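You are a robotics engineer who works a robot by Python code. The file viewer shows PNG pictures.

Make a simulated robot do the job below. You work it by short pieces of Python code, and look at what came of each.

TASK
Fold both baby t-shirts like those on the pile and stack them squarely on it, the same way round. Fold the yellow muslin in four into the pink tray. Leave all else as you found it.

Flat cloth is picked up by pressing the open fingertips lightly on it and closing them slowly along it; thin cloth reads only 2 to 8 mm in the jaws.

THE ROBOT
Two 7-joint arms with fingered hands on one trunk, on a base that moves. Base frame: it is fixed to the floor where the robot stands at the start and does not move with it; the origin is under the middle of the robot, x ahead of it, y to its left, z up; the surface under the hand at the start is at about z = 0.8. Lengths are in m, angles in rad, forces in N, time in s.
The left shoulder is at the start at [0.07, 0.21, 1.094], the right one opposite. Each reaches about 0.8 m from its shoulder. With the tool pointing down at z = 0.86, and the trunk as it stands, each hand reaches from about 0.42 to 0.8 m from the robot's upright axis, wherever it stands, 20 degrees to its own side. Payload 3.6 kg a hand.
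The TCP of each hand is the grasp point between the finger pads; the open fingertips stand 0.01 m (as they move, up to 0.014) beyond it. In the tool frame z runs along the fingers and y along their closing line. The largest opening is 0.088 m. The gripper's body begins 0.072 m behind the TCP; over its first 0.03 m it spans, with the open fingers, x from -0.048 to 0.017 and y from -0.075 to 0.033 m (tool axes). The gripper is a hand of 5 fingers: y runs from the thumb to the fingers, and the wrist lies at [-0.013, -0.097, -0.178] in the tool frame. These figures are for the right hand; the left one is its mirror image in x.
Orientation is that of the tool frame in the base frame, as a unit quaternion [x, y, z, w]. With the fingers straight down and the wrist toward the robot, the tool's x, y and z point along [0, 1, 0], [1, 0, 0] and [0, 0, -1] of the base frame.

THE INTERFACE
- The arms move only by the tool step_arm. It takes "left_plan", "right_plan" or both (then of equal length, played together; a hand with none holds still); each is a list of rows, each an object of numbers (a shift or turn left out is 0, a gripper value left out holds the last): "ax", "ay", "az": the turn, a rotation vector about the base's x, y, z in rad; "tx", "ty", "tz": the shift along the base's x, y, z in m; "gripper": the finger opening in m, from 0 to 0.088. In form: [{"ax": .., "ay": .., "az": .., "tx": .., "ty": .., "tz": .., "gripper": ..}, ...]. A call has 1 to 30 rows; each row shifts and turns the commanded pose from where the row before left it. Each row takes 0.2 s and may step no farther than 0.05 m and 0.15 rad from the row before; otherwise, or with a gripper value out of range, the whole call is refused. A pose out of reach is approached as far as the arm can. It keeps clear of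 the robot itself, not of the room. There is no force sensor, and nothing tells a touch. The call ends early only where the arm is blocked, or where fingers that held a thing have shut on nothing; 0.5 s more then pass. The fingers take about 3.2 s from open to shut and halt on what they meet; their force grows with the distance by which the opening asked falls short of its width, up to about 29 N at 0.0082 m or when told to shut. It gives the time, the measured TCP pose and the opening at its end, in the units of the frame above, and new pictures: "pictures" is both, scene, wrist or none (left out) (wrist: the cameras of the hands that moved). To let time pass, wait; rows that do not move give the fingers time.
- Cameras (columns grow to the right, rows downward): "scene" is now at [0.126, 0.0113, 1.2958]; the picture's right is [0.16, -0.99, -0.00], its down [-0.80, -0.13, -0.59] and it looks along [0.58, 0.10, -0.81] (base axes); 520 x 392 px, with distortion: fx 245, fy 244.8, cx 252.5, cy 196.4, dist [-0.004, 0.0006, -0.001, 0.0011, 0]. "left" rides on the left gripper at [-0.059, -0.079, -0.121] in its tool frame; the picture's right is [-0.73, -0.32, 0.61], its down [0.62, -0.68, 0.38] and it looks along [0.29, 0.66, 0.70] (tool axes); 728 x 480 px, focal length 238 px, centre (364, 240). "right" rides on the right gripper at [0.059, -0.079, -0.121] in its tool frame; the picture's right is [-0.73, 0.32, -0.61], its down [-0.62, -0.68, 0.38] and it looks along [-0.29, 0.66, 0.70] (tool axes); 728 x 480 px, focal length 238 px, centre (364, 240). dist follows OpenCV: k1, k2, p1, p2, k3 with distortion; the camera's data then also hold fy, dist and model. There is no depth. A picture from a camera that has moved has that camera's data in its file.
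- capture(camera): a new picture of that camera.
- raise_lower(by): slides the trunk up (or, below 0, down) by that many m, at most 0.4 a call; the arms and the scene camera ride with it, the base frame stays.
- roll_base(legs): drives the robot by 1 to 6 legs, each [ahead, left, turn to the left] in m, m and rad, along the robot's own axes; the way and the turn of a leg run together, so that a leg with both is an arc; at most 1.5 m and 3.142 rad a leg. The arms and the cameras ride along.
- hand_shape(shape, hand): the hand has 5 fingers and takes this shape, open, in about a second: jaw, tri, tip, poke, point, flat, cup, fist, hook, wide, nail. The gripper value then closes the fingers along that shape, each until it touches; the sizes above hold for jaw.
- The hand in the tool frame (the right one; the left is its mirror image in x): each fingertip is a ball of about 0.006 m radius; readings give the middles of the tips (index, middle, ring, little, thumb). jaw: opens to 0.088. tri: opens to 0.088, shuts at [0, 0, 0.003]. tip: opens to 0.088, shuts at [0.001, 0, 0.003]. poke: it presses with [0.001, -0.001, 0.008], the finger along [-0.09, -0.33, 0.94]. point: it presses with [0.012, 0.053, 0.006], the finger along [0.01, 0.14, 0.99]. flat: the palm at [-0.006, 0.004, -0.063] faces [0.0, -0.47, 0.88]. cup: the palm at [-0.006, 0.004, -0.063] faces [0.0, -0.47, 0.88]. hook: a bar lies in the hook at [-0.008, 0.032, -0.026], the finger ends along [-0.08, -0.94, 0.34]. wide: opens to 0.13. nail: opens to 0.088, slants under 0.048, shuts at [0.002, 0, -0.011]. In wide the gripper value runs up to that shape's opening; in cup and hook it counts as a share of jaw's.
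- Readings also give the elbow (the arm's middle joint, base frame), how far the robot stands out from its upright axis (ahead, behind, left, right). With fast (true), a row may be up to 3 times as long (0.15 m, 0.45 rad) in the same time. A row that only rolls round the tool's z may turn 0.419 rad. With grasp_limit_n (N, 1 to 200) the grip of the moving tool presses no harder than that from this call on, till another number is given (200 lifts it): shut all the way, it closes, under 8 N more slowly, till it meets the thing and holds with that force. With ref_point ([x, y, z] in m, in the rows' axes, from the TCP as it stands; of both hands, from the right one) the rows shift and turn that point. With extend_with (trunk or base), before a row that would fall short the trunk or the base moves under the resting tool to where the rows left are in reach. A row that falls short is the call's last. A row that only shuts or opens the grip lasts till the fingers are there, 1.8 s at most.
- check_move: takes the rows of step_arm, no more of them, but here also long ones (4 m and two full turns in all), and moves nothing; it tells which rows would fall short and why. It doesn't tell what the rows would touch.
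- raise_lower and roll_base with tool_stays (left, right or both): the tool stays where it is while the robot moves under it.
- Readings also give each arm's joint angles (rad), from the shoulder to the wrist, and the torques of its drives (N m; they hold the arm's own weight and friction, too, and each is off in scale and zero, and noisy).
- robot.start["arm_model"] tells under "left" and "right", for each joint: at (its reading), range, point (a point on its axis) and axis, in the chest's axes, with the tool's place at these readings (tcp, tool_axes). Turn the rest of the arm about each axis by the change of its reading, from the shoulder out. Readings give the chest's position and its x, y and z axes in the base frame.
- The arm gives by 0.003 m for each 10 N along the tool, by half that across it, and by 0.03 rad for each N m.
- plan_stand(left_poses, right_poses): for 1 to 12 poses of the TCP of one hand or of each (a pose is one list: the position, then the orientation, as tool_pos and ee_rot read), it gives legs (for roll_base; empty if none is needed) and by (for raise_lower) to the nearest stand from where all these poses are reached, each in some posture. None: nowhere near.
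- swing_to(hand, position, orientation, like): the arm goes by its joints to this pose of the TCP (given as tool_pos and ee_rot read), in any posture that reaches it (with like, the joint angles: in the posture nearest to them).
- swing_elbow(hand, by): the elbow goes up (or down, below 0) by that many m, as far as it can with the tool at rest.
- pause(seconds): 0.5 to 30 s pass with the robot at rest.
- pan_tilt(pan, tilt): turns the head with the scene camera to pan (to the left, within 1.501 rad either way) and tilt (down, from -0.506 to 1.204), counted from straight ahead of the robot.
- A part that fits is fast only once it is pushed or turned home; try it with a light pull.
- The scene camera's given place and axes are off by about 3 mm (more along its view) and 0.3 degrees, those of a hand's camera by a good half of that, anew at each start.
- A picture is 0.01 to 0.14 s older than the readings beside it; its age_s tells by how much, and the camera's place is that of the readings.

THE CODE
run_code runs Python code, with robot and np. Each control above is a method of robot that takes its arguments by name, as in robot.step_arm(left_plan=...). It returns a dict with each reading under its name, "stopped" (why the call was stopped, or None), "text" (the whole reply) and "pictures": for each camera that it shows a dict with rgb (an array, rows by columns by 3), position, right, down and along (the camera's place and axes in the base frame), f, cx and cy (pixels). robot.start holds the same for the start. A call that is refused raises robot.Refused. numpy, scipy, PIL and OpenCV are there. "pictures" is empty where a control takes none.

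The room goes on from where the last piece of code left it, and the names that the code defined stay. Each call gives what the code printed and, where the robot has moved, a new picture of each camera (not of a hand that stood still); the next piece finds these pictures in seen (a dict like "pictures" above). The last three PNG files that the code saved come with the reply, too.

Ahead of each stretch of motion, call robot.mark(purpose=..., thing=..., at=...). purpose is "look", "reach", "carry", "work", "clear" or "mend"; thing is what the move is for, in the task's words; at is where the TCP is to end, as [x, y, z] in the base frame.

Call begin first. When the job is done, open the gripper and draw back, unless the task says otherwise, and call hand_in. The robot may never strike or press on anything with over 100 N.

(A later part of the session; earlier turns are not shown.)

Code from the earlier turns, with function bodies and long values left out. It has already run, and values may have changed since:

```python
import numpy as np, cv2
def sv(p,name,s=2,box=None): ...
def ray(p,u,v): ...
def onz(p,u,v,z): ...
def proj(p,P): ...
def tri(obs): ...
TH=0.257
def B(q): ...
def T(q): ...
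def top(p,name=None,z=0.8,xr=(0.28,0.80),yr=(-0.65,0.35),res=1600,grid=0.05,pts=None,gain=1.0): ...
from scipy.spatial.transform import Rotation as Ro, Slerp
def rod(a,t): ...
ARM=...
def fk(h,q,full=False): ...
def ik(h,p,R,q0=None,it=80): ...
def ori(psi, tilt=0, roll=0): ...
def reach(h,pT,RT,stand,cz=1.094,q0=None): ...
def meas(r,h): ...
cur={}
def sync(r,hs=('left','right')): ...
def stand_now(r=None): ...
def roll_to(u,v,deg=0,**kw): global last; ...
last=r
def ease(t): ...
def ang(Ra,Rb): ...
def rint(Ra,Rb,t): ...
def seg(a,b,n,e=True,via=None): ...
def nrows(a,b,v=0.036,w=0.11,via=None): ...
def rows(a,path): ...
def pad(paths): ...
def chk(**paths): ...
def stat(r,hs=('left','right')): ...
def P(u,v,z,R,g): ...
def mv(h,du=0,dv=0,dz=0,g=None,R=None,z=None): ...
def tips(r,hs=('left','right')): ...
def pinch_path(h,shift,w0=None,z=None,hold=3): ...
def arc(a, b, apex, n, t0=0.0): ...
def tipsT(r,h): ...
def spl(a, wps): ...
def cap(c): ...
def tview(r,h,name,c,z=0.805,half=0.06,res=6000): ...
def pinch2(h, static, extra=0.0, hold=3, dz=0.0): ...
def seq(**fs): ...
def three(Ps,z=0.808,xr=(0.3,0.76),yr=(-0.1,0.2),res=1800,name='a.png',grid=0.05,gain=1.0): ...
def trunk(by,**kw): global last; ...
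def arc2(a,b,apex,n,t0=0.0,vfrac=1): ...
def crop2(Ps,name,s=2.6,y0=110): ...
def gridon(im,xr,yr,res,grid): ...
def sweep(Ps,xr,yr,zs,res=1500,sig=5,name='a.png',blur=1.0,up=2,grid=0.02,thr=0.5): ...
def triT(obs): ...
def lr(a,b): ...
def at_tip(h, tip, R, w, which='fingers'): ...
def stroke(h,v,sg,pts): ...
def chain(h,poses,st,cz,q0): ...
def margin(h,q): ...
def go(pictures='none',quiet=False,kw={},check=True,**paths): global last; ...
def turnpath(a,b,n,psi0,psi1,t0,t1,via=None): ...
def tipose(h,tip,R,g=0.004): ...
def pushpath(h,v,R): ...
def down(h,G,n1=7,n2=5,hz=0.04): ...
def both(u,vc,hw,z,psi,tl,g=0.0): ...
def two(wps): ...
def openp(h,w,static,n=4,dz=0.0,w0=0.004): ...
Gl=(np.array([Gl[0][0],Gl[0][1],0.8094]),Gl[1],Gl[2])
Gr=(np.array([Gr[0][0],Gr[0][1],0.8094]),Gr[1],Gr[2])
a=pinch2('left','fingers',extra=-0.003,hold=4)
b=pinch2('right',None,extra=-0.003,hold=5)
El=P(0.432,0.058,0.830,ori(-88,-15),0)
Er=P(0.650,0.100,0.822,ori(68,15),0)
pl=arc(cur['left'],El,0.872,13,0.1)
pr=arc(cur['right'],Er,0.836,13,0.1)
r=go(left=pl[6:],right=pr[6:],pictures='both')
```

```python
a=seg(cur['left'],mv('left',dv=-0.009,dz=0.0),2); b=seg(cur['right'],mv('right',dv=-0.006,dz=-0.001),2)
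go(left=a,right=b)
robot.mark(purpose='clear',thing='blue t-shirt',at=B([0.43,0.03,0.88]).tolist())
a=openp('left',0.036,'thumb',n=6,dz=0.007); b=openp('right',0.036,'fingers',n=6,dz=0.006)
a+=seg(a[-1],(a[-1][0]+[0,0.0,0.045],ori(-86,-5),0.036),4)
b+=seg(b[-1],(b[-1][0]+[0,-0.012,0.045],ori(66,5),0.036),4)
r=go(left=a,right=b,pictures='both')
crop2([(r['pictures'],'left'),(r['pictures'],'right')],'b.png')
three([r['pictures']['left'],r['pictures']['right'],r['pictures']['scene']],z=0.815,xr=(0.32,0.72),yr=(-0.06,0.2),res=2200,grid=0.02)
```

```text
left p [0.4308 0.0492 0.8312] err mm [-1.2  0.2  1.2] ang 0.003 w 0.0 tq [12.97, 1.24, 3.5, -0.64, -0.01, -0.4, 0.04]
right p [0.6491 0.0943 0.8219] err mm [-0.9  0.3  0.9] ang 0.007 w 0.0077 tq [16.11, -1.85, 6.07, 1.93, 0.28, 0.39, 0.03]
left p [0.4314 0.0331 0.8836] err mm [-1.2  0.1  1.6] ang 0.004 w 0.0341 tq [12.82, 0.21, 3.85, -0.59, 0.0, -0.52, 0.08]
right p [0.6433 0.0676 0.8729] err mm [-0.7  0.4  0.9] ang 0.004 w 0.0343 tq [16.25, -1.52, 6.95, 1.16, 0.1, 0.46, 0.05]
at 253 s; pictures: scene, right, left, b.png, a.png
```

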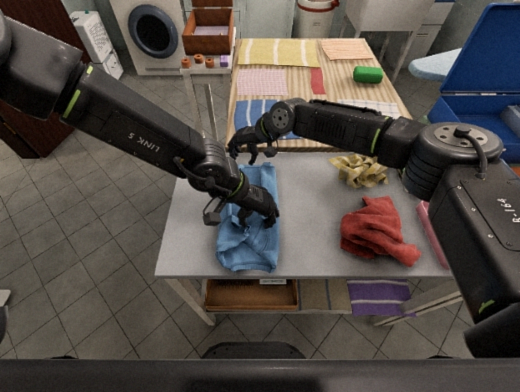

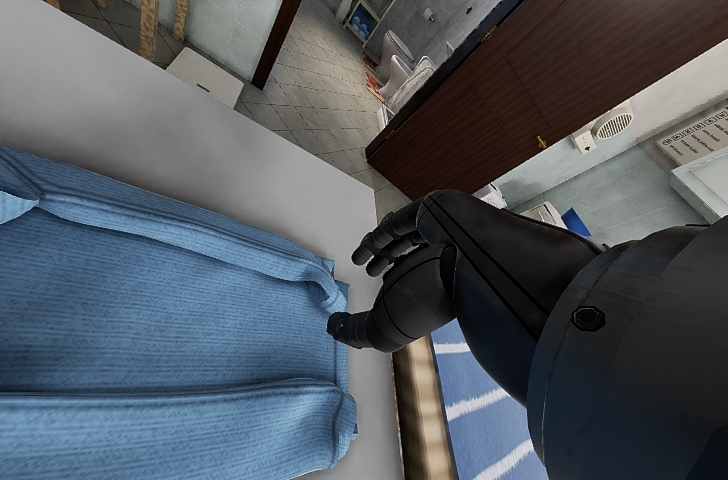

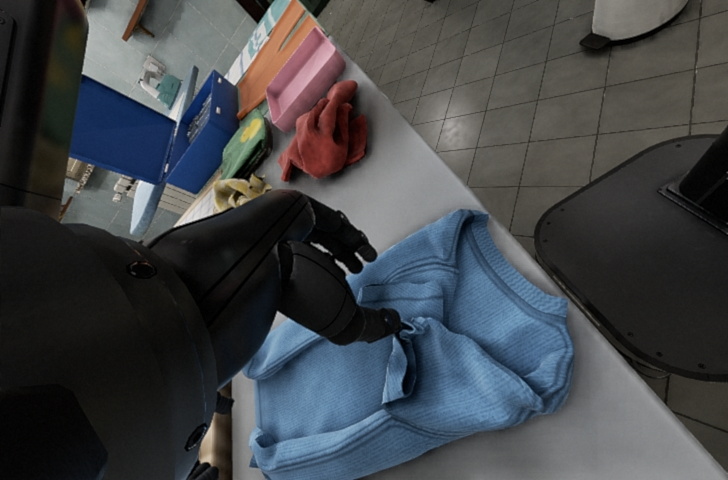

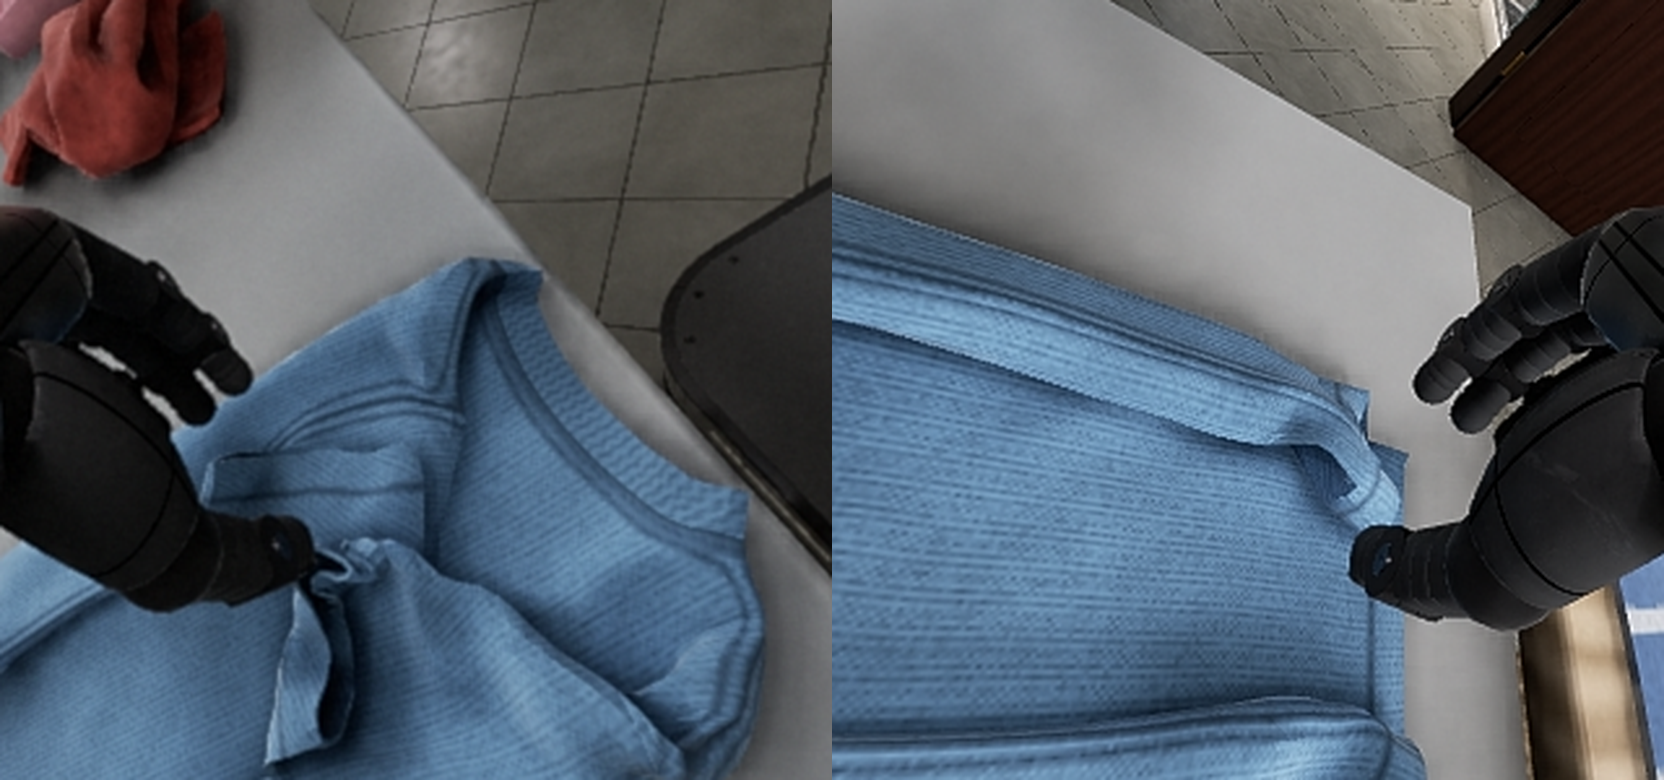

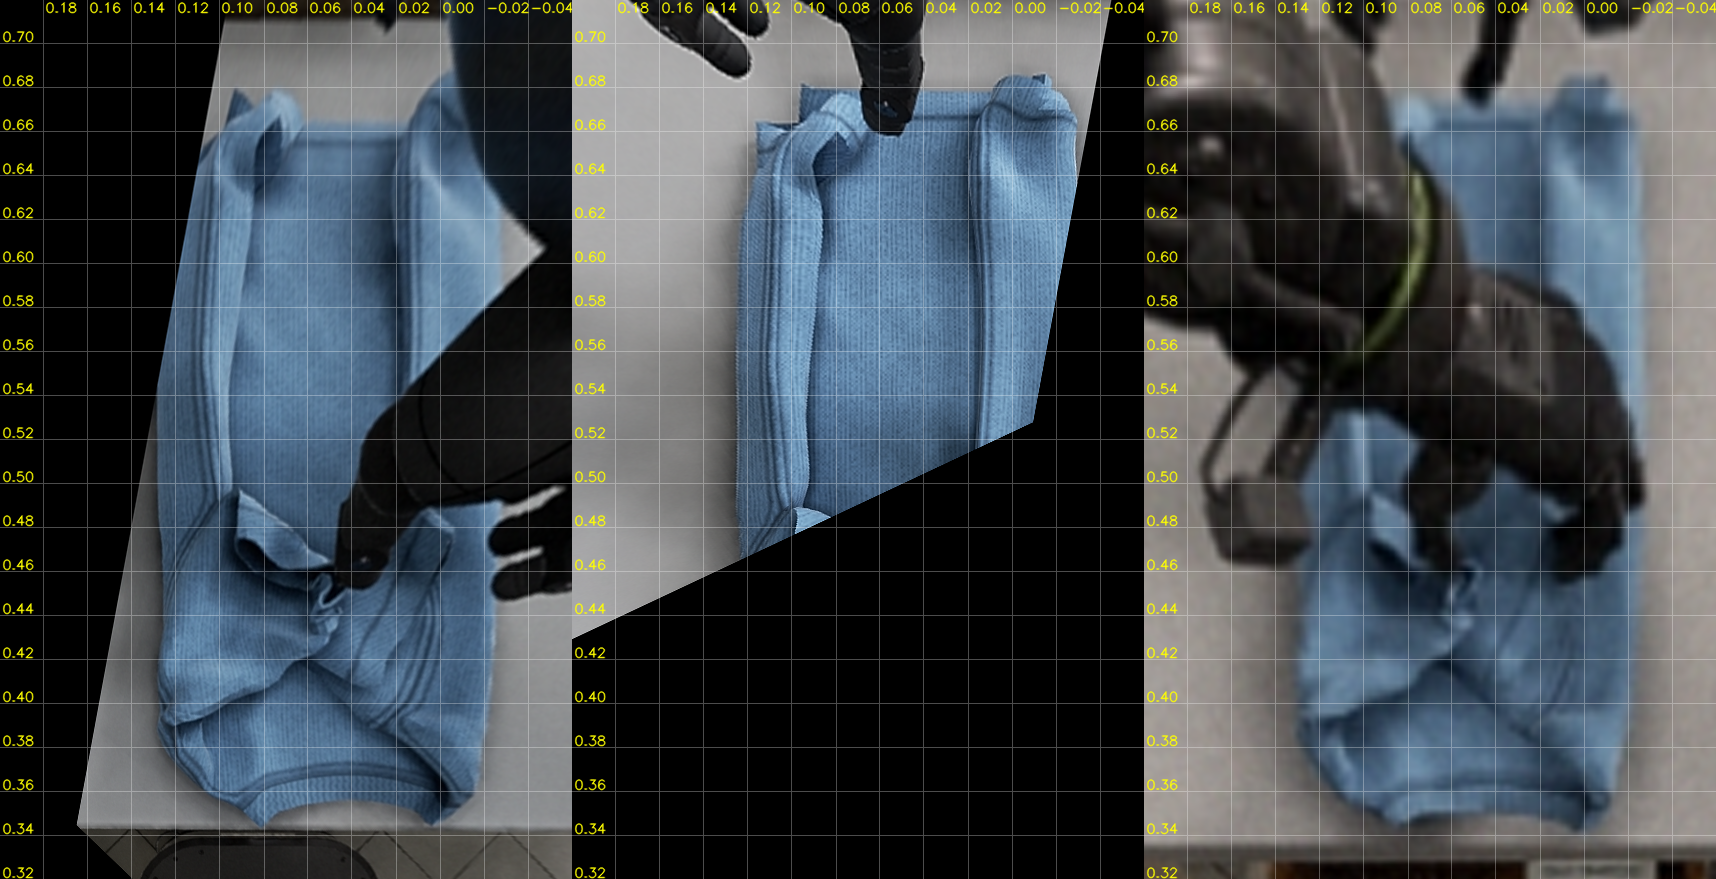

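```python
print(stand_now(), last['chest position'])
```

```text
(np.float64(0.035377085057991094), np.float64(0.03940192701886119), np.float64(0.0)) [0.0263, 0.0482, 1.1649]
at 253 s; pictures: none, as the robot has not moved
```

```python
qL=last['left_joint angles'] if 'left_joint angles' in last else None
print([k for k in last.keys()])
```

```text
['stopped', 'text', 'time', 'left_tool_pos', 'left_ee_rot', 'left_grip_width', 'left_shape', 'left_fingertips', 'left_joint angles', 'left_joint torques', 'left_elbow', 'right_tool_pos', 'right_ee_rot', 'right_grip_width', 'right_shape', 'right_fingertips', 'right_joint angles', 'right_joint torques', 'right_elbow', "left joints allow a turn about the tool's z of", "right joints allow a turn about the tool's z of", 'trunk travel left (down, up)', 'robot x, y, heading', 'stands out', 'chest position', 'chest axes', 'head pan, tilt', 'pictures']
at 253 s; pictures: none, as the robot has not moved
```

```python
print(last['trunk travel left (down, up)'])
def test(keys,st,cz):
    out=[]
    for i,h in enumerate(('left','right')):
        q=np.array(last[h+'_joint angles']); o=[]
        for k in keys:
            q,e=reach(h,k[i][0],k[i][1],st,cz,q); o.append('%.0f/%.2f(j%d)'%(e*1000,margin(h,q).min(),margin(h,q).argmin()+1))
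        out.append(' '.join(o))
    print('st',st,'cz',cz,'\n   L',out[0],'\n   R',out[1])
keys=[both(0.665,0.052,0.051,0.81,30,-6),both(0.52,0.052,0.051,0.94,30,5),both(0.44,0.052,0.051,0.90,30,15),both(0.385,0.052,0.051,0.84,32,22),both(0.36,0.052,0.051,0.83,34,10),both(0.505,0.052,0.051,0.812,30,-15)]
for su in (0.035,0.0,-0.03):
    for cz in (1.165,1.22,1.27):
        test(keys,(su,0.039,0),cz)
```

```text
[-0.702, 0.238]
st (0.035, 0.039, 0) cz 1.165 
   L 18/0.03(j3) 72/0.03(j3) 0/0.08(j4) 0/0.03(j3) 1/0.03(j4) 0/0.03(j3) 
   R 0/0.56(j3) 0/0.41(j4) 0/0.10(j4) 0/0.08(j4) 0/0.05(j4) 0/0.39(j3)
st (0.035, 0.039, 0) cz 1.22 
   L 12/0.03(j3) 73/0.03(j3) 0/0.08(j3) 0/0.03(j3) 0/0.04(j3) 0/0.03(j3) 
   R 0/0.56(j3) 0/0.47(j4) 0/0.21(j4) 0/0.25(j4) 0/0.21(j4) 0/0.40(j3)
st (0.035, 0.039, 0) cz 1.27 
   L 4/0.03(j3) 71/0.03(j3) 0/0.06(j3) 0/0.03(j3) 0/0.04(j3) 0/0.03(j3) 
   R 0/0.49(j2) 0/0.55(j4) 0/0.34(j4) 0/0.36(j6) 0/0.35(j6) 0/0.41(j3)
st (0.0, 0.039, 0) cz 1.165 
   L 4/0.03(j3) 61/0.03(j3) 0/0.09(j3) 0/0.04(j3) 0/0.04(j3) 0/0.03(j3) 
   R 0/0.54(j2) 0/0.52(j3) 0/0.22(j4) 0/0.17(j4) 0/0.14(j4) 0/0.35(j3)
st (0.0, 0.039, 0) cz 1.22 
   L 0/0.08(j3) 61/0.03(j3) 0/0.06(j3) 0/0.03(j3) 0/0.04(j3) 0/0.03(j3) 
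   R 0/0.43(j2) 0/0.52(j3) 0/0.32(j4) 0/0.32(j4) 0/0.29(j4) 0/0.34(j3)
st (0.0, 0.039, 0) cz 1.27 
   L 9/0.09(j4) 150/0.03(j4) 208/0.03(j4) 193/0.03(j4) 211/0.03(j4) 82/0.03(j4) 
   R 16/0.28(j4) 0/0.64(j3) 0/0.44(j4) 0/0.48(j6) 0/0.44(j4) 0/0.46(j3)
st (-0.03, 0.039, 0) cz 1.165 
   L 0/0.18(j7) 51/0.03(j3) 0/0.08(j3) 0/0.06(j3) 0/0.04(j3) 0/0.04(j3) 
   R 2/0.16(j4) 0/0.56(j3) 0/0.32(j4) 0/0.25(j4) 0/0.22(j4) 0/0.38(j3)
st (-0.03, 0.039, 0) cz 1.22 
   L 18/0.03(j4) 138/0.03(j4) 205/0.03(j4) 212/0.03(j4) 220/0.03(j4) 78/0.03(j4) 
   R 23/0.03(j4) 134/0.03(j4) 203/0.03(j4) 213/0.03(j4) 219/0.03(j4) 74/0.03(j4)
st (-0.03, 0.039, 0) cz 1.27 
   L 41/0.03(j4) 130/0.03(j4) 190/0.03(j4) 182/0.03(j4) 197/0.03(j4) 63/0.03(j4) 
   R 46/0.03(j4) 127/0.03(j4) 189/0.03(j4) 183/0.03(j4) 197/0.03(j4) 58/0.03(j4)
at 253 s; pictures: none, as the robot has not moved
```

```python
print(last['left_joint angles'],last['right_joint angles'],ARM['left']['rg'].T, last['left_elbow'])
Rs=ori(-55,-6)
A=at_tip('left',[0.440,0.104,0.856],ori(-66,-6),0.036)
Bq=at_tip('left',[0.446,0.100,0.831],Rs,0.036)
C=at_tip('left',[0.472,0.072,0.825],Rs,0.036)
D=at_tip('left',[0.505,0.048,0.820],ori(-50,-6),0.036)
GL,GR=both(0.666,0.051,0.051,0.8115,30,-6,0.034)
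E=(np.array([0.60,0.10,0.865]),ori(-38,-6),0.034)
pl=spl(cur['left'],[(A,4),(Bq,3),(C,4),(D,4),(E,6),((GL[0]+[0,0,0.03],GL[1],GL[2]),4)])
pr=seg(cur['right'],(GR[0]+[0,-0.01,0.04],GR[1],GR[2]),12)
pr+= [pr[-1]]*(len(pl)-len(pr))
chk(left=pl,right=pr)
k2=[(GL,GR),both(0.52,0.052,0.051,0.94,30,5),both(0.44,0.052,0.051,0.90,30,15),both(0.385,0.052,0.051,0.84,32,22),both(0.36,0.052,0.051,0.83,34,10),both(0.505,0.052,0.051,0.85,30,-15)]
chk(left=[pl[6],pl[14],pl[-1]]+[k[0] for k in k2],right=[pr[6],pr[14],pr[-1]]+[k[1] for k in k2])
```

```text
[2.04, 0.258, -2.445, 2.009, -1.236, 0.183, 2.965] [1.4, 0.316, -1.691, 1.164, 1.792, -0.653, -0.459] [[-1.15192 -0.40143 -2.56563  0.03491 -2.86234 -1.41372 -3.00197]
 [ 2.96706  2.56563  2.56563  2.51327  2.86234  1.41372  3.00197]] [0.29, 0.398, 1.282]
left hand would fall short: row 2, 3, 4, 5, 6, 7 (row 2: joint 3, 7 at its end (1 is at the shoulder); short by 0.03 m and 0.087 rad; another posture of the arm reaches the last pose; with extend_with the robot looks for a place from which the rows are in reach)
left fingertips at the last pose, as now bent (base frame): [[0.638, 0.257, 0.837], [0.641, 0.27, 0.837], [0.646, 0.284, 0.84], [0.652, 0.295, 0.85], [0.593, 0.274, 0.842]]
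right fingertips at the last pose, as now bent (base frame): [[0.659, 0.18, 0.846], [0.669, 0.17, 0.847], [0.679, 0.16, 0.849], [0.69, 0.153, 0.861], [0.628, 0.143, 0.852]]
left hand would fall short: row 1, 2, 3, 4, 5, 6, 7, 8, 9 (row 1: joint 3, 7 at its end (1 is at the shoulder); short by 0.083 m and 0.471 rad; another posture of the arm reaches the last pose; with extend_with the robot looks for a place from which the rows are in reach)
left fingertips at the last pose, as now bent (base frame): [[0.481, 0.217, 0.842], [0.484, 0.231, 0.842], [0.489, 0.244, 0.845], [0.497, 0.255, 0.854], [0.437, 0.235, 0.855]]
right fingertips at the last pose, as now bent (base frame): [[0.499, 0.149, 0.841], [0.509, 0.139, 0.842], [0.52, 0.13, 0.844], [0.532, 0.124, 0.855], [0.47, 0.113, 0.854]]
at 253 s; pictures: scene
```

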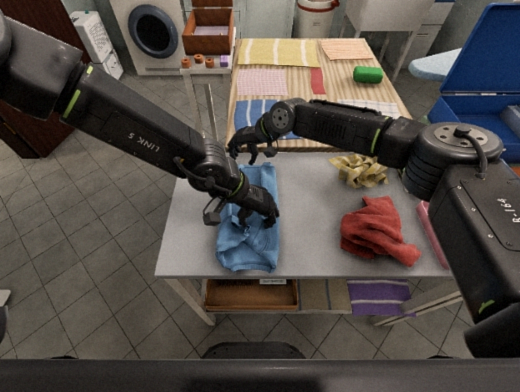

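```python
Rs=ori(-90,-6)
A=at_tip('left',[0.455,0.108,0.858],Rs,0.036)
Bq=at_tip('left',[0.457,0.110,0.832],Rs,0.036)
C=at_tip('left',[0.466,0.078,0.826],Rs,0.036)
D=at_tip('left',[0.482,0.040,0.821],Rs,0.036)
E=at_tip('left',[0.495,0.03,0.885],Rs,0.036)
pl=spl(cur['left'],[(A,4),(Bq,3),(C,3),(D,4),(E,4)])
pr=seg(cur['right'],(GR[0]+[0,-0.03,0.06],GR[1],GR[2]),len(pl))
chk(left=pl,right=pr)
st=stand_now(); cz=last['chest position'][2]
q0,e=chain('left',[(p[0],p[1]) for p in pl],st,cz,last['left_joint angles'])[1][-1],0
print(q0.round(2))
tgt=(GL[0]+[-0.01,0.015,0.07],GL[1])
q1,e=reach('left',tgt[0],tgt[1],st,cz,[1.3,0.35,-1.6,1.3,1.8,-0.6,0.2]); print(q1.round(2),e)
for t in np.linspace(0,1,11):
    p,R=fk('left',q0+(q1-q0)*t); print((p+[st[0],st[1],cz]).round(3), R[:,2].round(2))
```

```text
every row is in reach
left fingertips at the last pose, as now bent (base frame): [[0.463, 0.153, 0.886], [0.476, 0.158, 0.886], [0.49, 0.16, 0.889], [0.504, 0.16, 0.899], [0.456, 0.201, 0.891]]
right fingertips at the last pose, as now bent (base frame): [[0.664, 0.161, 0.866], [0.674, 0.151, 0.867], [0.684, 0.141, 0.869], [0.695, 0.134, 0.881], [0.634, 0.124, 0.872]]
[ 1.82  0.43 -2.19  1.74 -1.04  0.56  2.5 ]
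[ 1.58  0.44 -1.91  1.32  1.42 -0.75  0.47] 7.93756029908153e-05
[0.493 0.054 0.89 ] [ 0.    0.1  -0.99]
[0.508 0.018 0.91 ] [ 0.01 -0.09 -1.  ]
[ 0.535 -0.007  0.931] [ 0.06 -0.26 -0.96]
[ 0.57  -0.019  0.951] [ 0.15 -0.36 -0.92]
[ 0.61  -0.017  0.964] [ 0.25 -0.4  -0.88]
[ 0.647 -0.002  0.968] [ 0.33 -0.36 -0.87]
[0.676 0.022 0.961] [ 0.37 -0.28 -0.89]
[0.693 0.051 0.946] [ 0.35 -0.17 -0.92]
[0.695 0.08  0.924] [ 0.25 -0.07 -0.97]
[0.682 0.103 0.901] [ 0.1   0.01 -1.  ]
[0.656 0.117 0.882] [-0.09  0.05 -0.99]
at 253 s; pictures: scene
```

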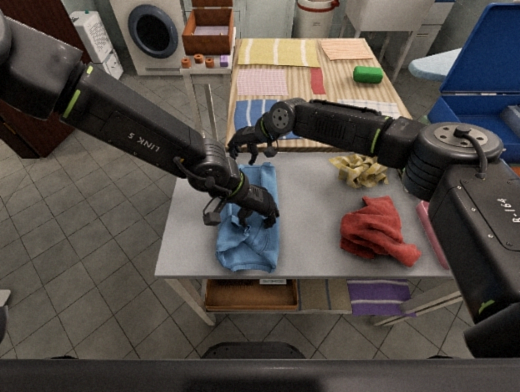

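```python
q0=np.array(last['left_joint angles'])
for psi,tl,zz in ((-70,0,0.875),(-75,5,0.875),(-60,-6,0.875)):
    A=at_tip('left',[0.440,0.112,zz],ori(psi,tl),0.036)
    q1,e=reach('left',A[0],A[1],st,cz,[1.6,0.3,-1.9,2.0,1.7,-0.3,0.0]); print(psi,tl,q1.round(2),e)
    for t in np.linspace(0,1,7):
        p,R=fk('left',q0+(q1-q0)*t); print('  ',(p+[st[0],st[1],cz]).round(3), R[:,2].round(2))
```

```text
-70 0 [ 1.85  0.83 -2.31  2.19  1.25 -0.4   0.24] 0.0001026428646949171
   [0.428 0.032 0.886] [ 0.    0.09 -1.  ]
   [0.424 0.022 0.9  ] [-0.02 -0.08 -1.  ]
   [0.436 0.021 0.913] [ 0.03 -0.2  -0.98]
   [0.455 0.036 0.917] [ 0.1  -0.23 -0.97]
   [0.466 0.066 0.908] [ 0.14 -0.18 -0.97]
   [0.459 0.102 0.893] [ 0.11 -0.08 -0.99]
   [0.43  0.134 0.878] [-0. -0. -1.]
-75 5 [ 1.78  0.9  -2.26  2.15  1.49 -0.33 -0.14] 0.00014665443206952005
   [0.428 0.032 0.886] [ 0.    0.09 -1.  ]
   [0.425 0.022 0.9  ] [-0.02 -0.09 -1.  ]
   [0.439 0.023 0.911] [ 0.03 -0.21 -0.98]
   [0.458 0.04  0.913] [ 0.11 -0.25 -0.96]
   [0.469 0.071 0.904] [ 0.15 -0.2  -0.97]
   [0.46  0.107 0.888] [ 0.12 -0.12 -0.99]
   [0.432 0.135 0.876] [ 0.02 -0.08 -1.  ]
-60 -6 [ 1.86  0.78 -2.27  2.23  1.08 -0.58  0.62] 5.058987469698314e-06
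   [0.428 0.032 0.886] [ 0.    0.09 -1.  ]
   [0.422 0.013 0.904] [-0.03 -0.11 -0.99]
   [0.435 0.007 0.92 ] [ 0.02 -0.24 -0.97]
   [0.456 0.02  0.926] [ 0.1  -0.27 -0.96]
   [0.469 0.051 0.917] [ 0.14 -0.19 -0.97]
   [0.461 0.092 0.899] [ 0.09 -0.05 -0.99]
   [0.426 0.131 0.88 ] [-0.05  0.09 -0.99]
at 253 s; pictures: none, as the robot has not moved
```

```python
def swing(h,pose,like):
    global last
    q=Ro.from_matrix(Ro.from_euler('z',TH).as_matrix()@pose[1]).as_quat()
    r=robot.swing_to(hand=h,position=B(pose[0]).tolist(),orientation=q.tolist(),like=[float(x) for x in like]); last=r; sync(r,(h,))
    print(r['stopped'],cur[h][0].round(4),r[h+'_joint angles']); return r
A=at_tip('left',[0.440,0.108,0.872],ori(-70,0),0.036)
q1,e=reach('left',A[0],A[1],st,cz,[1.6,0.3,-1.9,2.0,1.7,-0.3,0.0])
robot.mark(purpose='reach',thing='blue t-shirt',at=B(A[0]).tolist())
r=swing('left',A,q1)
Rs=ori(-60,-6)
Bq=at_tip('left',[0.447,0.104,0.831],Rs,0.036)
C=at_tip('left',[0.470,0.075,0.8255],ori(-56,-6),0.036)
D=at_tip('left',[0.503,0.050,0.820],ori(-50,-6),0.036)
E=(np.array([0.59,0.105,0.865]),ori(-38,-6),0.034)
pl=spl(cur['left'],[(Bq,4),(C,4),(D,4),(E,6),((GL[0]+[0,0,0.035],GL[1],GL[2]),4)])
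pr=seg(cur['right'],(GR[0]+[0,-0.012,0.05],GR[1],GR[2]),12)
pr+=seg(pr[-1],(GR[0]+[0,0,0.035],GR[1],GR[2]),10)
chk(left=pl,right=pr)
chk(left=[pl[3],pl[11],pl[-1]]+[k[0] for k in k2],right=[pr[3],pr[11],pr[-1]]+[k[1] for k in k2])
```

```text
None [0.4298 0.1308 0.8749] [1.794, 0.848, -2.25, 2.201, 1.194, -0.438, 0.269]
every row is in reach
left fingertips at the last pose, as now bent (base frame): [[0.64, 0.256, 0.841], [0.644, 0.27, 0.841], [0.648, 0.283, 0.844], [0.654, 0.295, 0.854], [0.594, 0.274, 0.846]]
right fingertips at the last pose, as now bent (base frame): [[0.656, 0.189, 0.841], [0.666, 0.179, 0.842], [0.676, 0.17, 0.844], [0.687, 0.163, 0.855], [0.626, 0.152, 0.847]]
every row is in reach
left fingertips at the last pose, as now bent (base frame): [[0.483, 0.216, 0.841], [0.486, 0.23, 0.841], [0.491, 0.243, 0.844], [0.499, 0.255, 0.853], [0.438, 0.234, 0.854]]
right fingertips at the last pose, as now bent (base frame): [[0.499, 0.149, 0.841], [0.509, 0.139, 0.842], [0.519, 0.13, 0.844], [0.532, 0.124, 0.855], [0.47, 0.113, 0.854]]
at 255 s; pictures: scene, left
```

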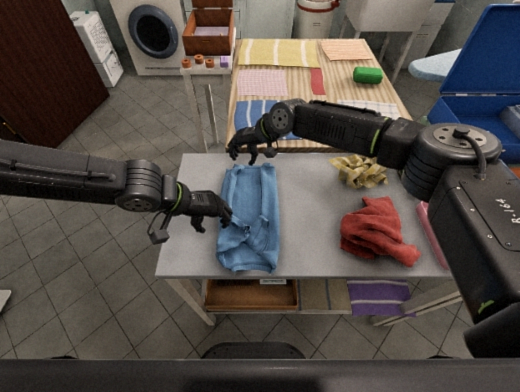

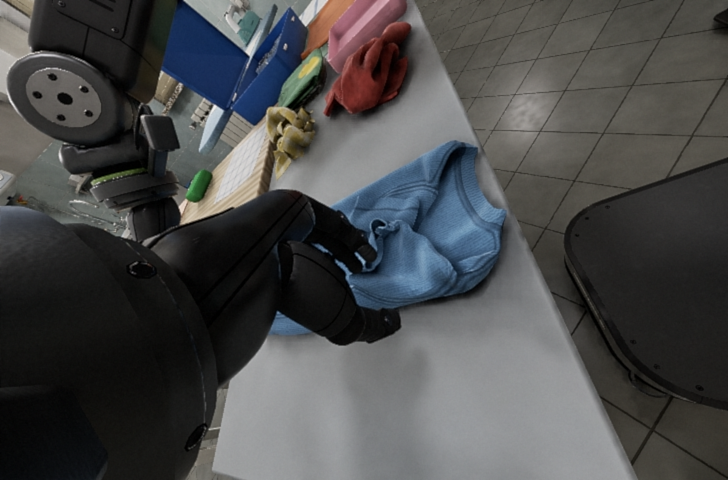

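```python
robot.mark(purpose='work',thing='blue t-shirt',at=B(D[0]).tolist())
r=go(left=pl[:12],right=pr[:12],quiet=True)
robot.mark(purpose='reach',thing='blue t-shirt',at=B(GL[0]).tolist())
r=go(left=pl[12:],right=pr[12:],pictures='both')
crop2([(r['pictures'],'left'),(r['pictures'],'right')],'b.png')
three([r['pictures']['left'],r['pictures']['right'],r['pictures']['scene']],z=0.815,xr=(0.32,0.72),yr=(-0.06,0.2),res=2200,grid=0.02)
print(tipsT(r,'left'));print(tipsT(r,'right'))
```

```text
left p [0.6656 0.1009 0.8458] err mm [-0.4 -1.1 -0.7] ang 0.003 w 0.0337 tq [16.1, 0.55, 5.39, -0.19, -0.21, 0.36, 0.12]
right p [6.647e-01 4.000e-04 8.472e-01] err mm [-1.3  0.4  0.7] ang 0.004 w 0.0332 tq [16.63, -1.24, 6.35, -0.38, -0.03, 0.37, -0.01]
[[0.6827 0.085  0.8405]
 [0.6896 0.0973 0.8397]
 [0.6982 0.1091 0.8432]
 [0.7062 0.1199 0.8529]
 [0.644  0.1126 0.8451]]
[[ 0.6821  0.0157  0.8404]
 [ 0.6884  0.0043  0.842 ]
 [ 0.6952 -0.0077  0.8435]
 [ 0.7058 -0.0171  0.856 ]
 [ 0.6439 -0.0115  0.8469]]
at 261 s; pictures: scene, right, left, b.png, a.png
```

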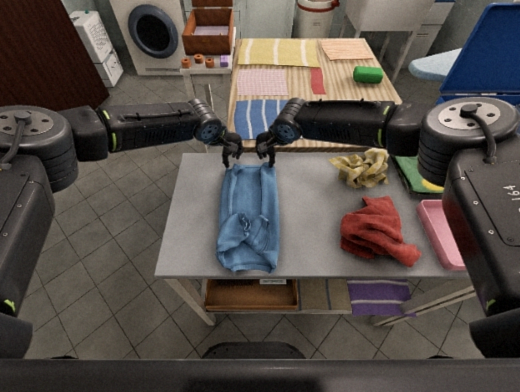

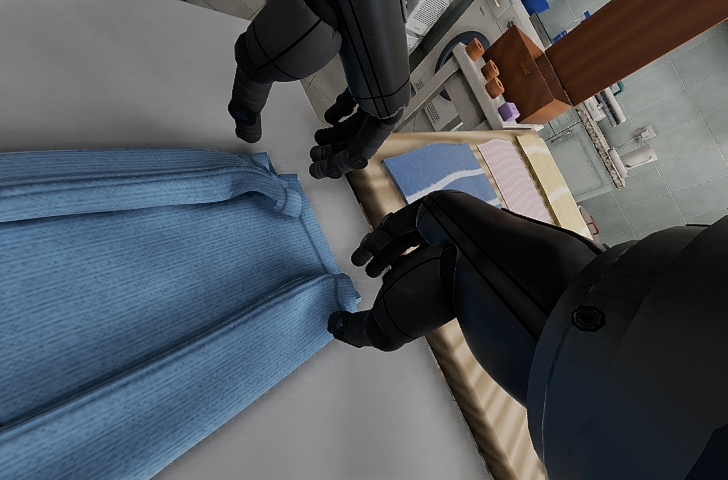

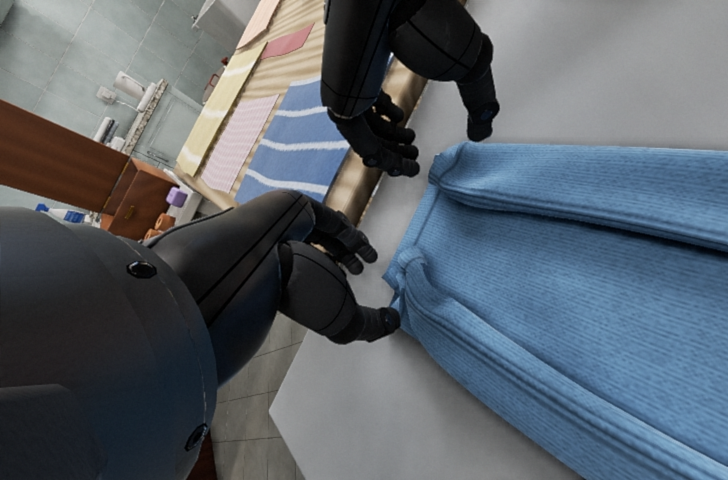

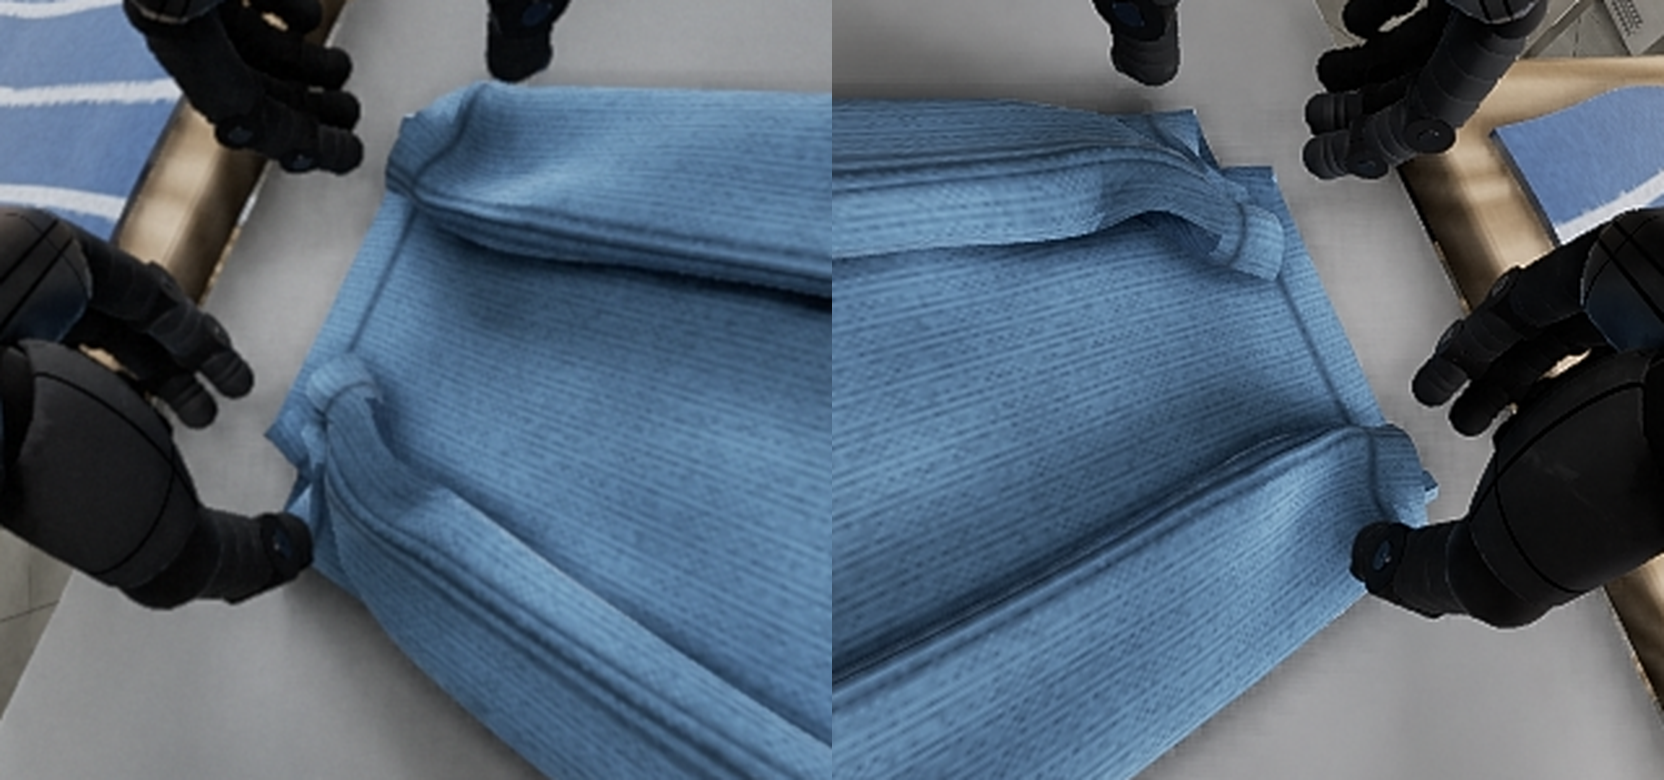

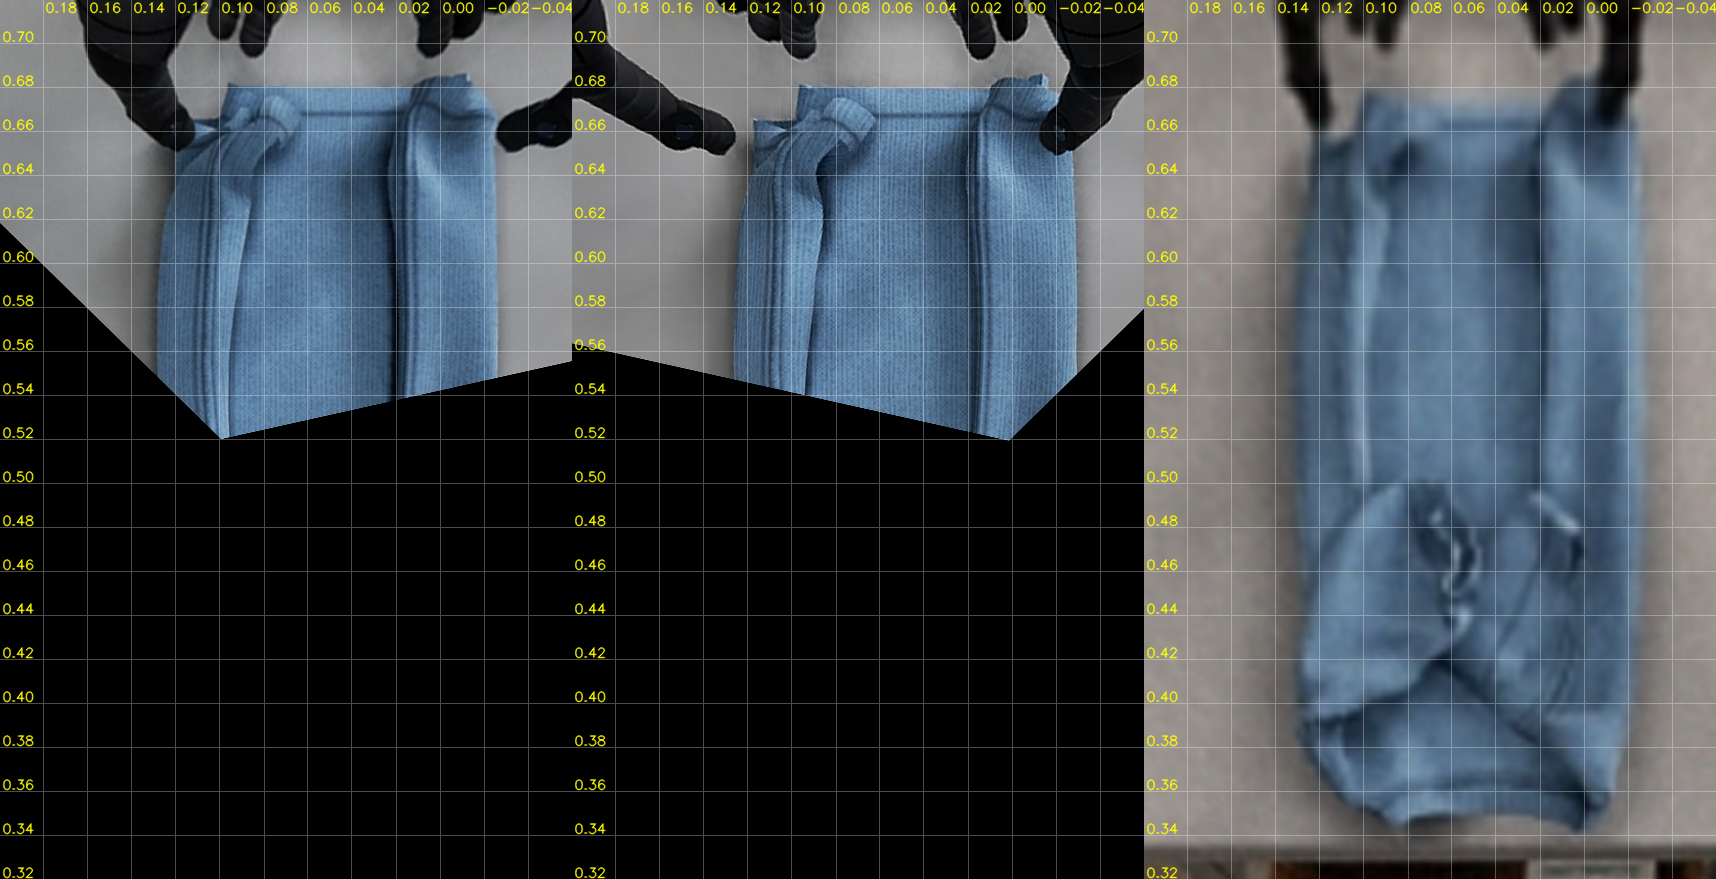

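```python
GL,GR=both(0.672,0.0505,0.049,0.8113,31,-4,0.034)
r=go(left=seg(cur['left'],GL,5),right=seg(cur['right'],GR,5))
print(tipsT(r,'left'));print(tipsT(r,'right'))
robot.mark(purpose='work',thing='blue t-shirt',at=B([0.385,0.10,0.84]).tolist())
a=pinch2('left',None,extra=-0.011,hold=4); b=pinch2('right',None,extra=-0.011,hold=4)
r=go(left=a,right=b,kw=dict(grasp_limit_n=10))
hw=(cur['left'][0][1]-cur['right'][0][1])/2; print(hw)
pp=two([(both(0.648,0.051,hw,0.85,31,0),4),(both(0.605,0.052,hw,0.895,31,3),4)])
r=go(**pp,pictures='both')
crop2([(r['pictures'],'left'),(r['pictures'],'right')],'b.png')
```

```text
left p [0.6717 0.0983 0.8113] err mm [-0.3 -1.2  0. ] ang 0.002 w 0.0339 tq [15.62, 0.5, 4.3, 0.25, -0.1, 0.09, 0.03]
right p [0.6707 0.0022 0.8125] err mm [-1.3  0.7  1.2] ang 0.009 w 0.0332 tq [15.08, -0.71, 5.35, 0.05, -0.09, 0.31, -0.01]
[[0.6887 0.082  0.8067]
 [0.6959 0.0941 0.806 ]
 [0.7045 0.1059 0.8095]
 [0.7125 0.1166 0.8193]
 [0.6504 0.1103 0.8098]]
[[ 0.6879  0.0179  0.8066]
 [ 0.6944  0.0066  0.8082]
 [ 0.7015 -0.0052  0.8097]
 [ 0.7118 -0.0146  0.8224]
 [ 0.6502 -0.0102  0.8112]]
left p [0.6629 0.1036 0.8107] err mm [ 0.3 -1.6 -0.6] ang 0.003 w 0.0053 tq [15.73, 0.18, 4.8, -0.29, -0.19, 0.17, -0.02]
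right p [ 0.6612 -0.0032  0.8121] err mm [-1.4  1.   0.8] ang 0.007 w 0.0119 tq [15.66, -0.41, 5.31, -0.12, -0.11, 0.07, 0.02]
0.0546654188240106
left p [0.6049 0.1054 0.8943] err mm [-0.1 -1.2 -0.7] ang 0.007 w 0.004 tq [14.49, 0.66, 6.06, -0.22, -0.27, 0.17, 0.0]
right p [ 0.6038 -0.0016  0.8961] err mm [-1.2  1.   1.1] ang 0.006 w 0.0114 tq [14.62, -0.28, 6.89, 0.43, -0.32, 0.14, 0.05]
at 268 s; pictures: scene, right, left, b.png
```

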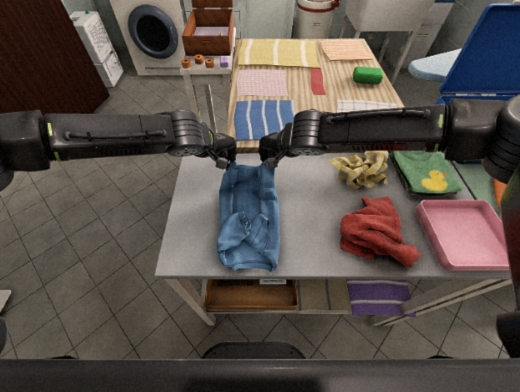

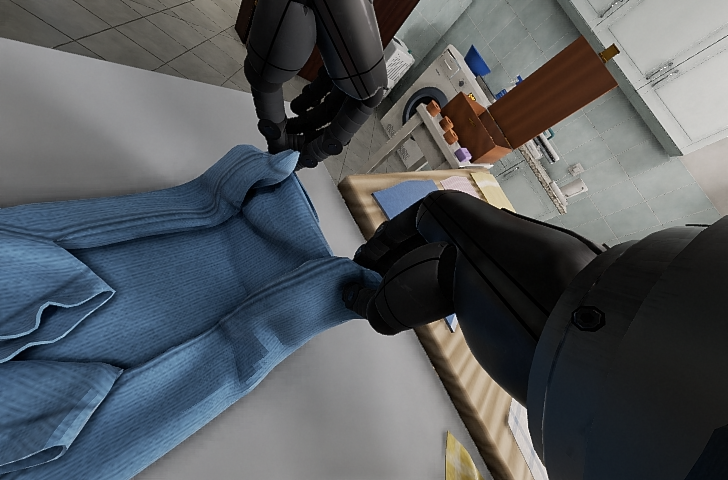

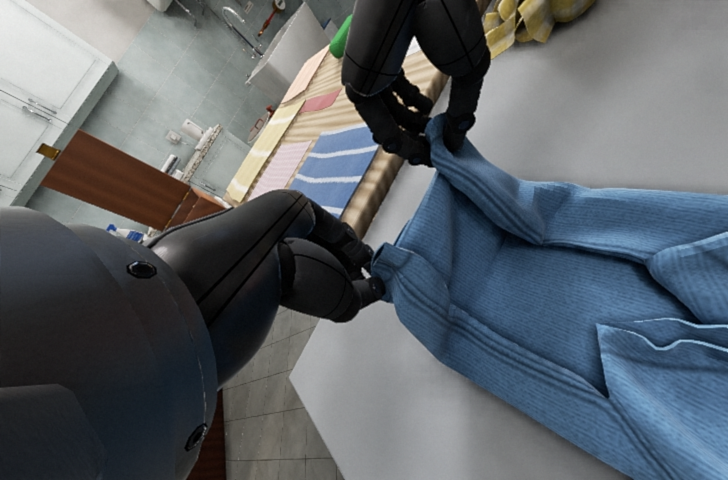

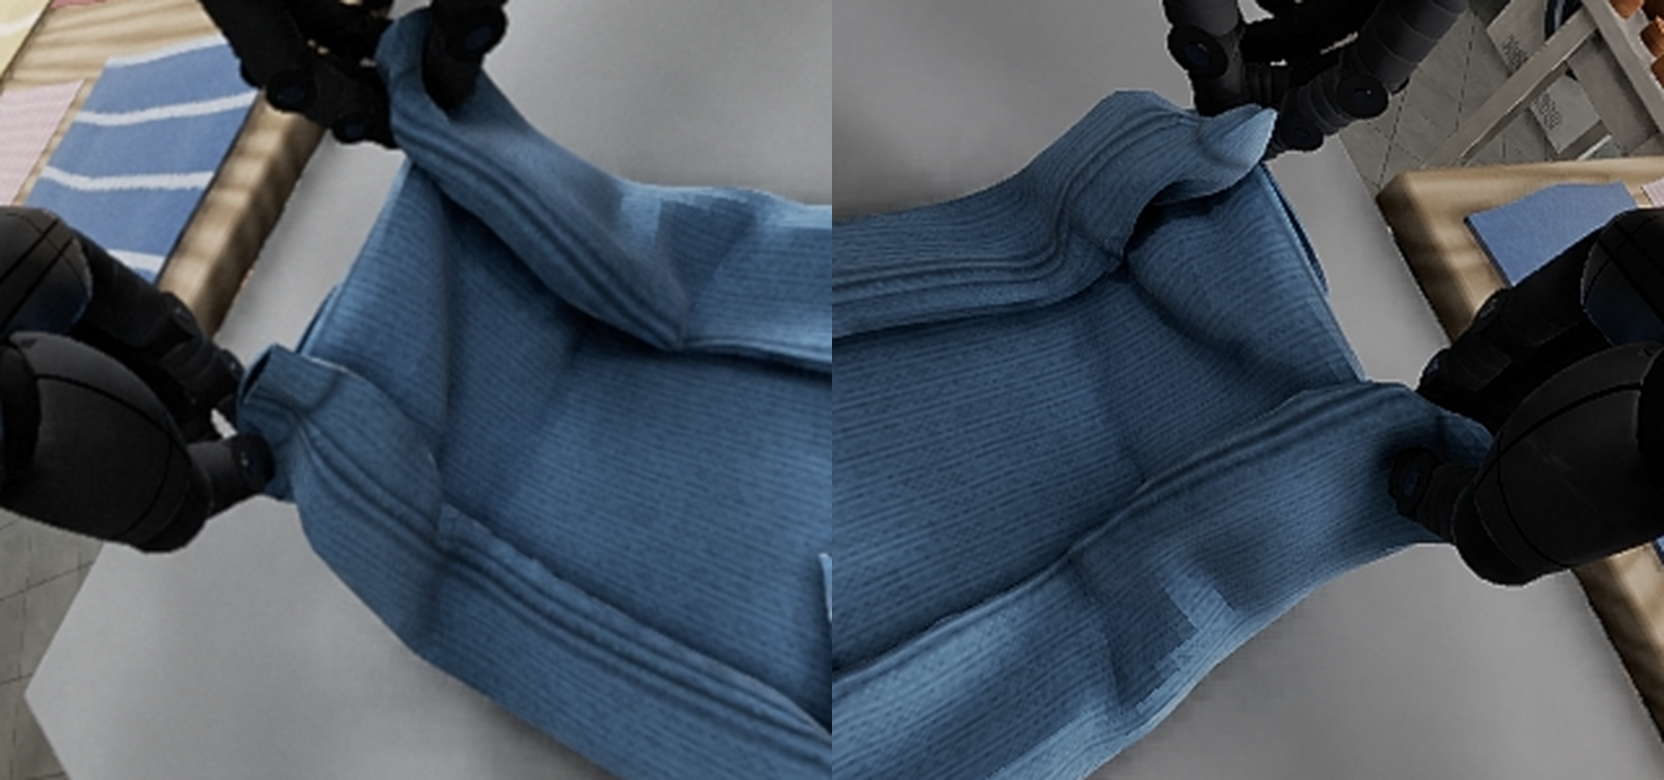

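```python
pp=two([(both(0.555,0.052,hw,0.922,31,7),3),(both(0.49,0.052,hw,0.925,31,12),4),(both(0.435,0.052,hw,0.897,32,17),4),(both(0.402,0.052,hw,0.862,33,21),4)])
r=go(**pp,pictures='both')
crop2([(r['pictures'],'left'),(r['pictures'],'right')],'b.png')
three([r['pictures']['left'],r['pictures']['right'],r['pictures']['scene']],z=0.815,xr=(0.30,0.60),yr=(-0.06,0.16),res=2600,grid=0.02)
```

```text
left p [0.4019 0.106  0.8622] err mm [-0.1 -0.6  0.2] ang 0.003 w 0.0031 tq [8.44, 2.47, 3.72, 4.05, -0.59, -0.02, 0.03]
right p [ 0.4002 -0.0012  0.8635] err mm [-1.8  1.5  1.5] ang 0.006 w 0.0114 tq [9.7, 0.24, 5.03, 3.76, -0.53, -0.02, 0.02]
at 272 s; pictures: scene, right, left, b.png, a.png
```

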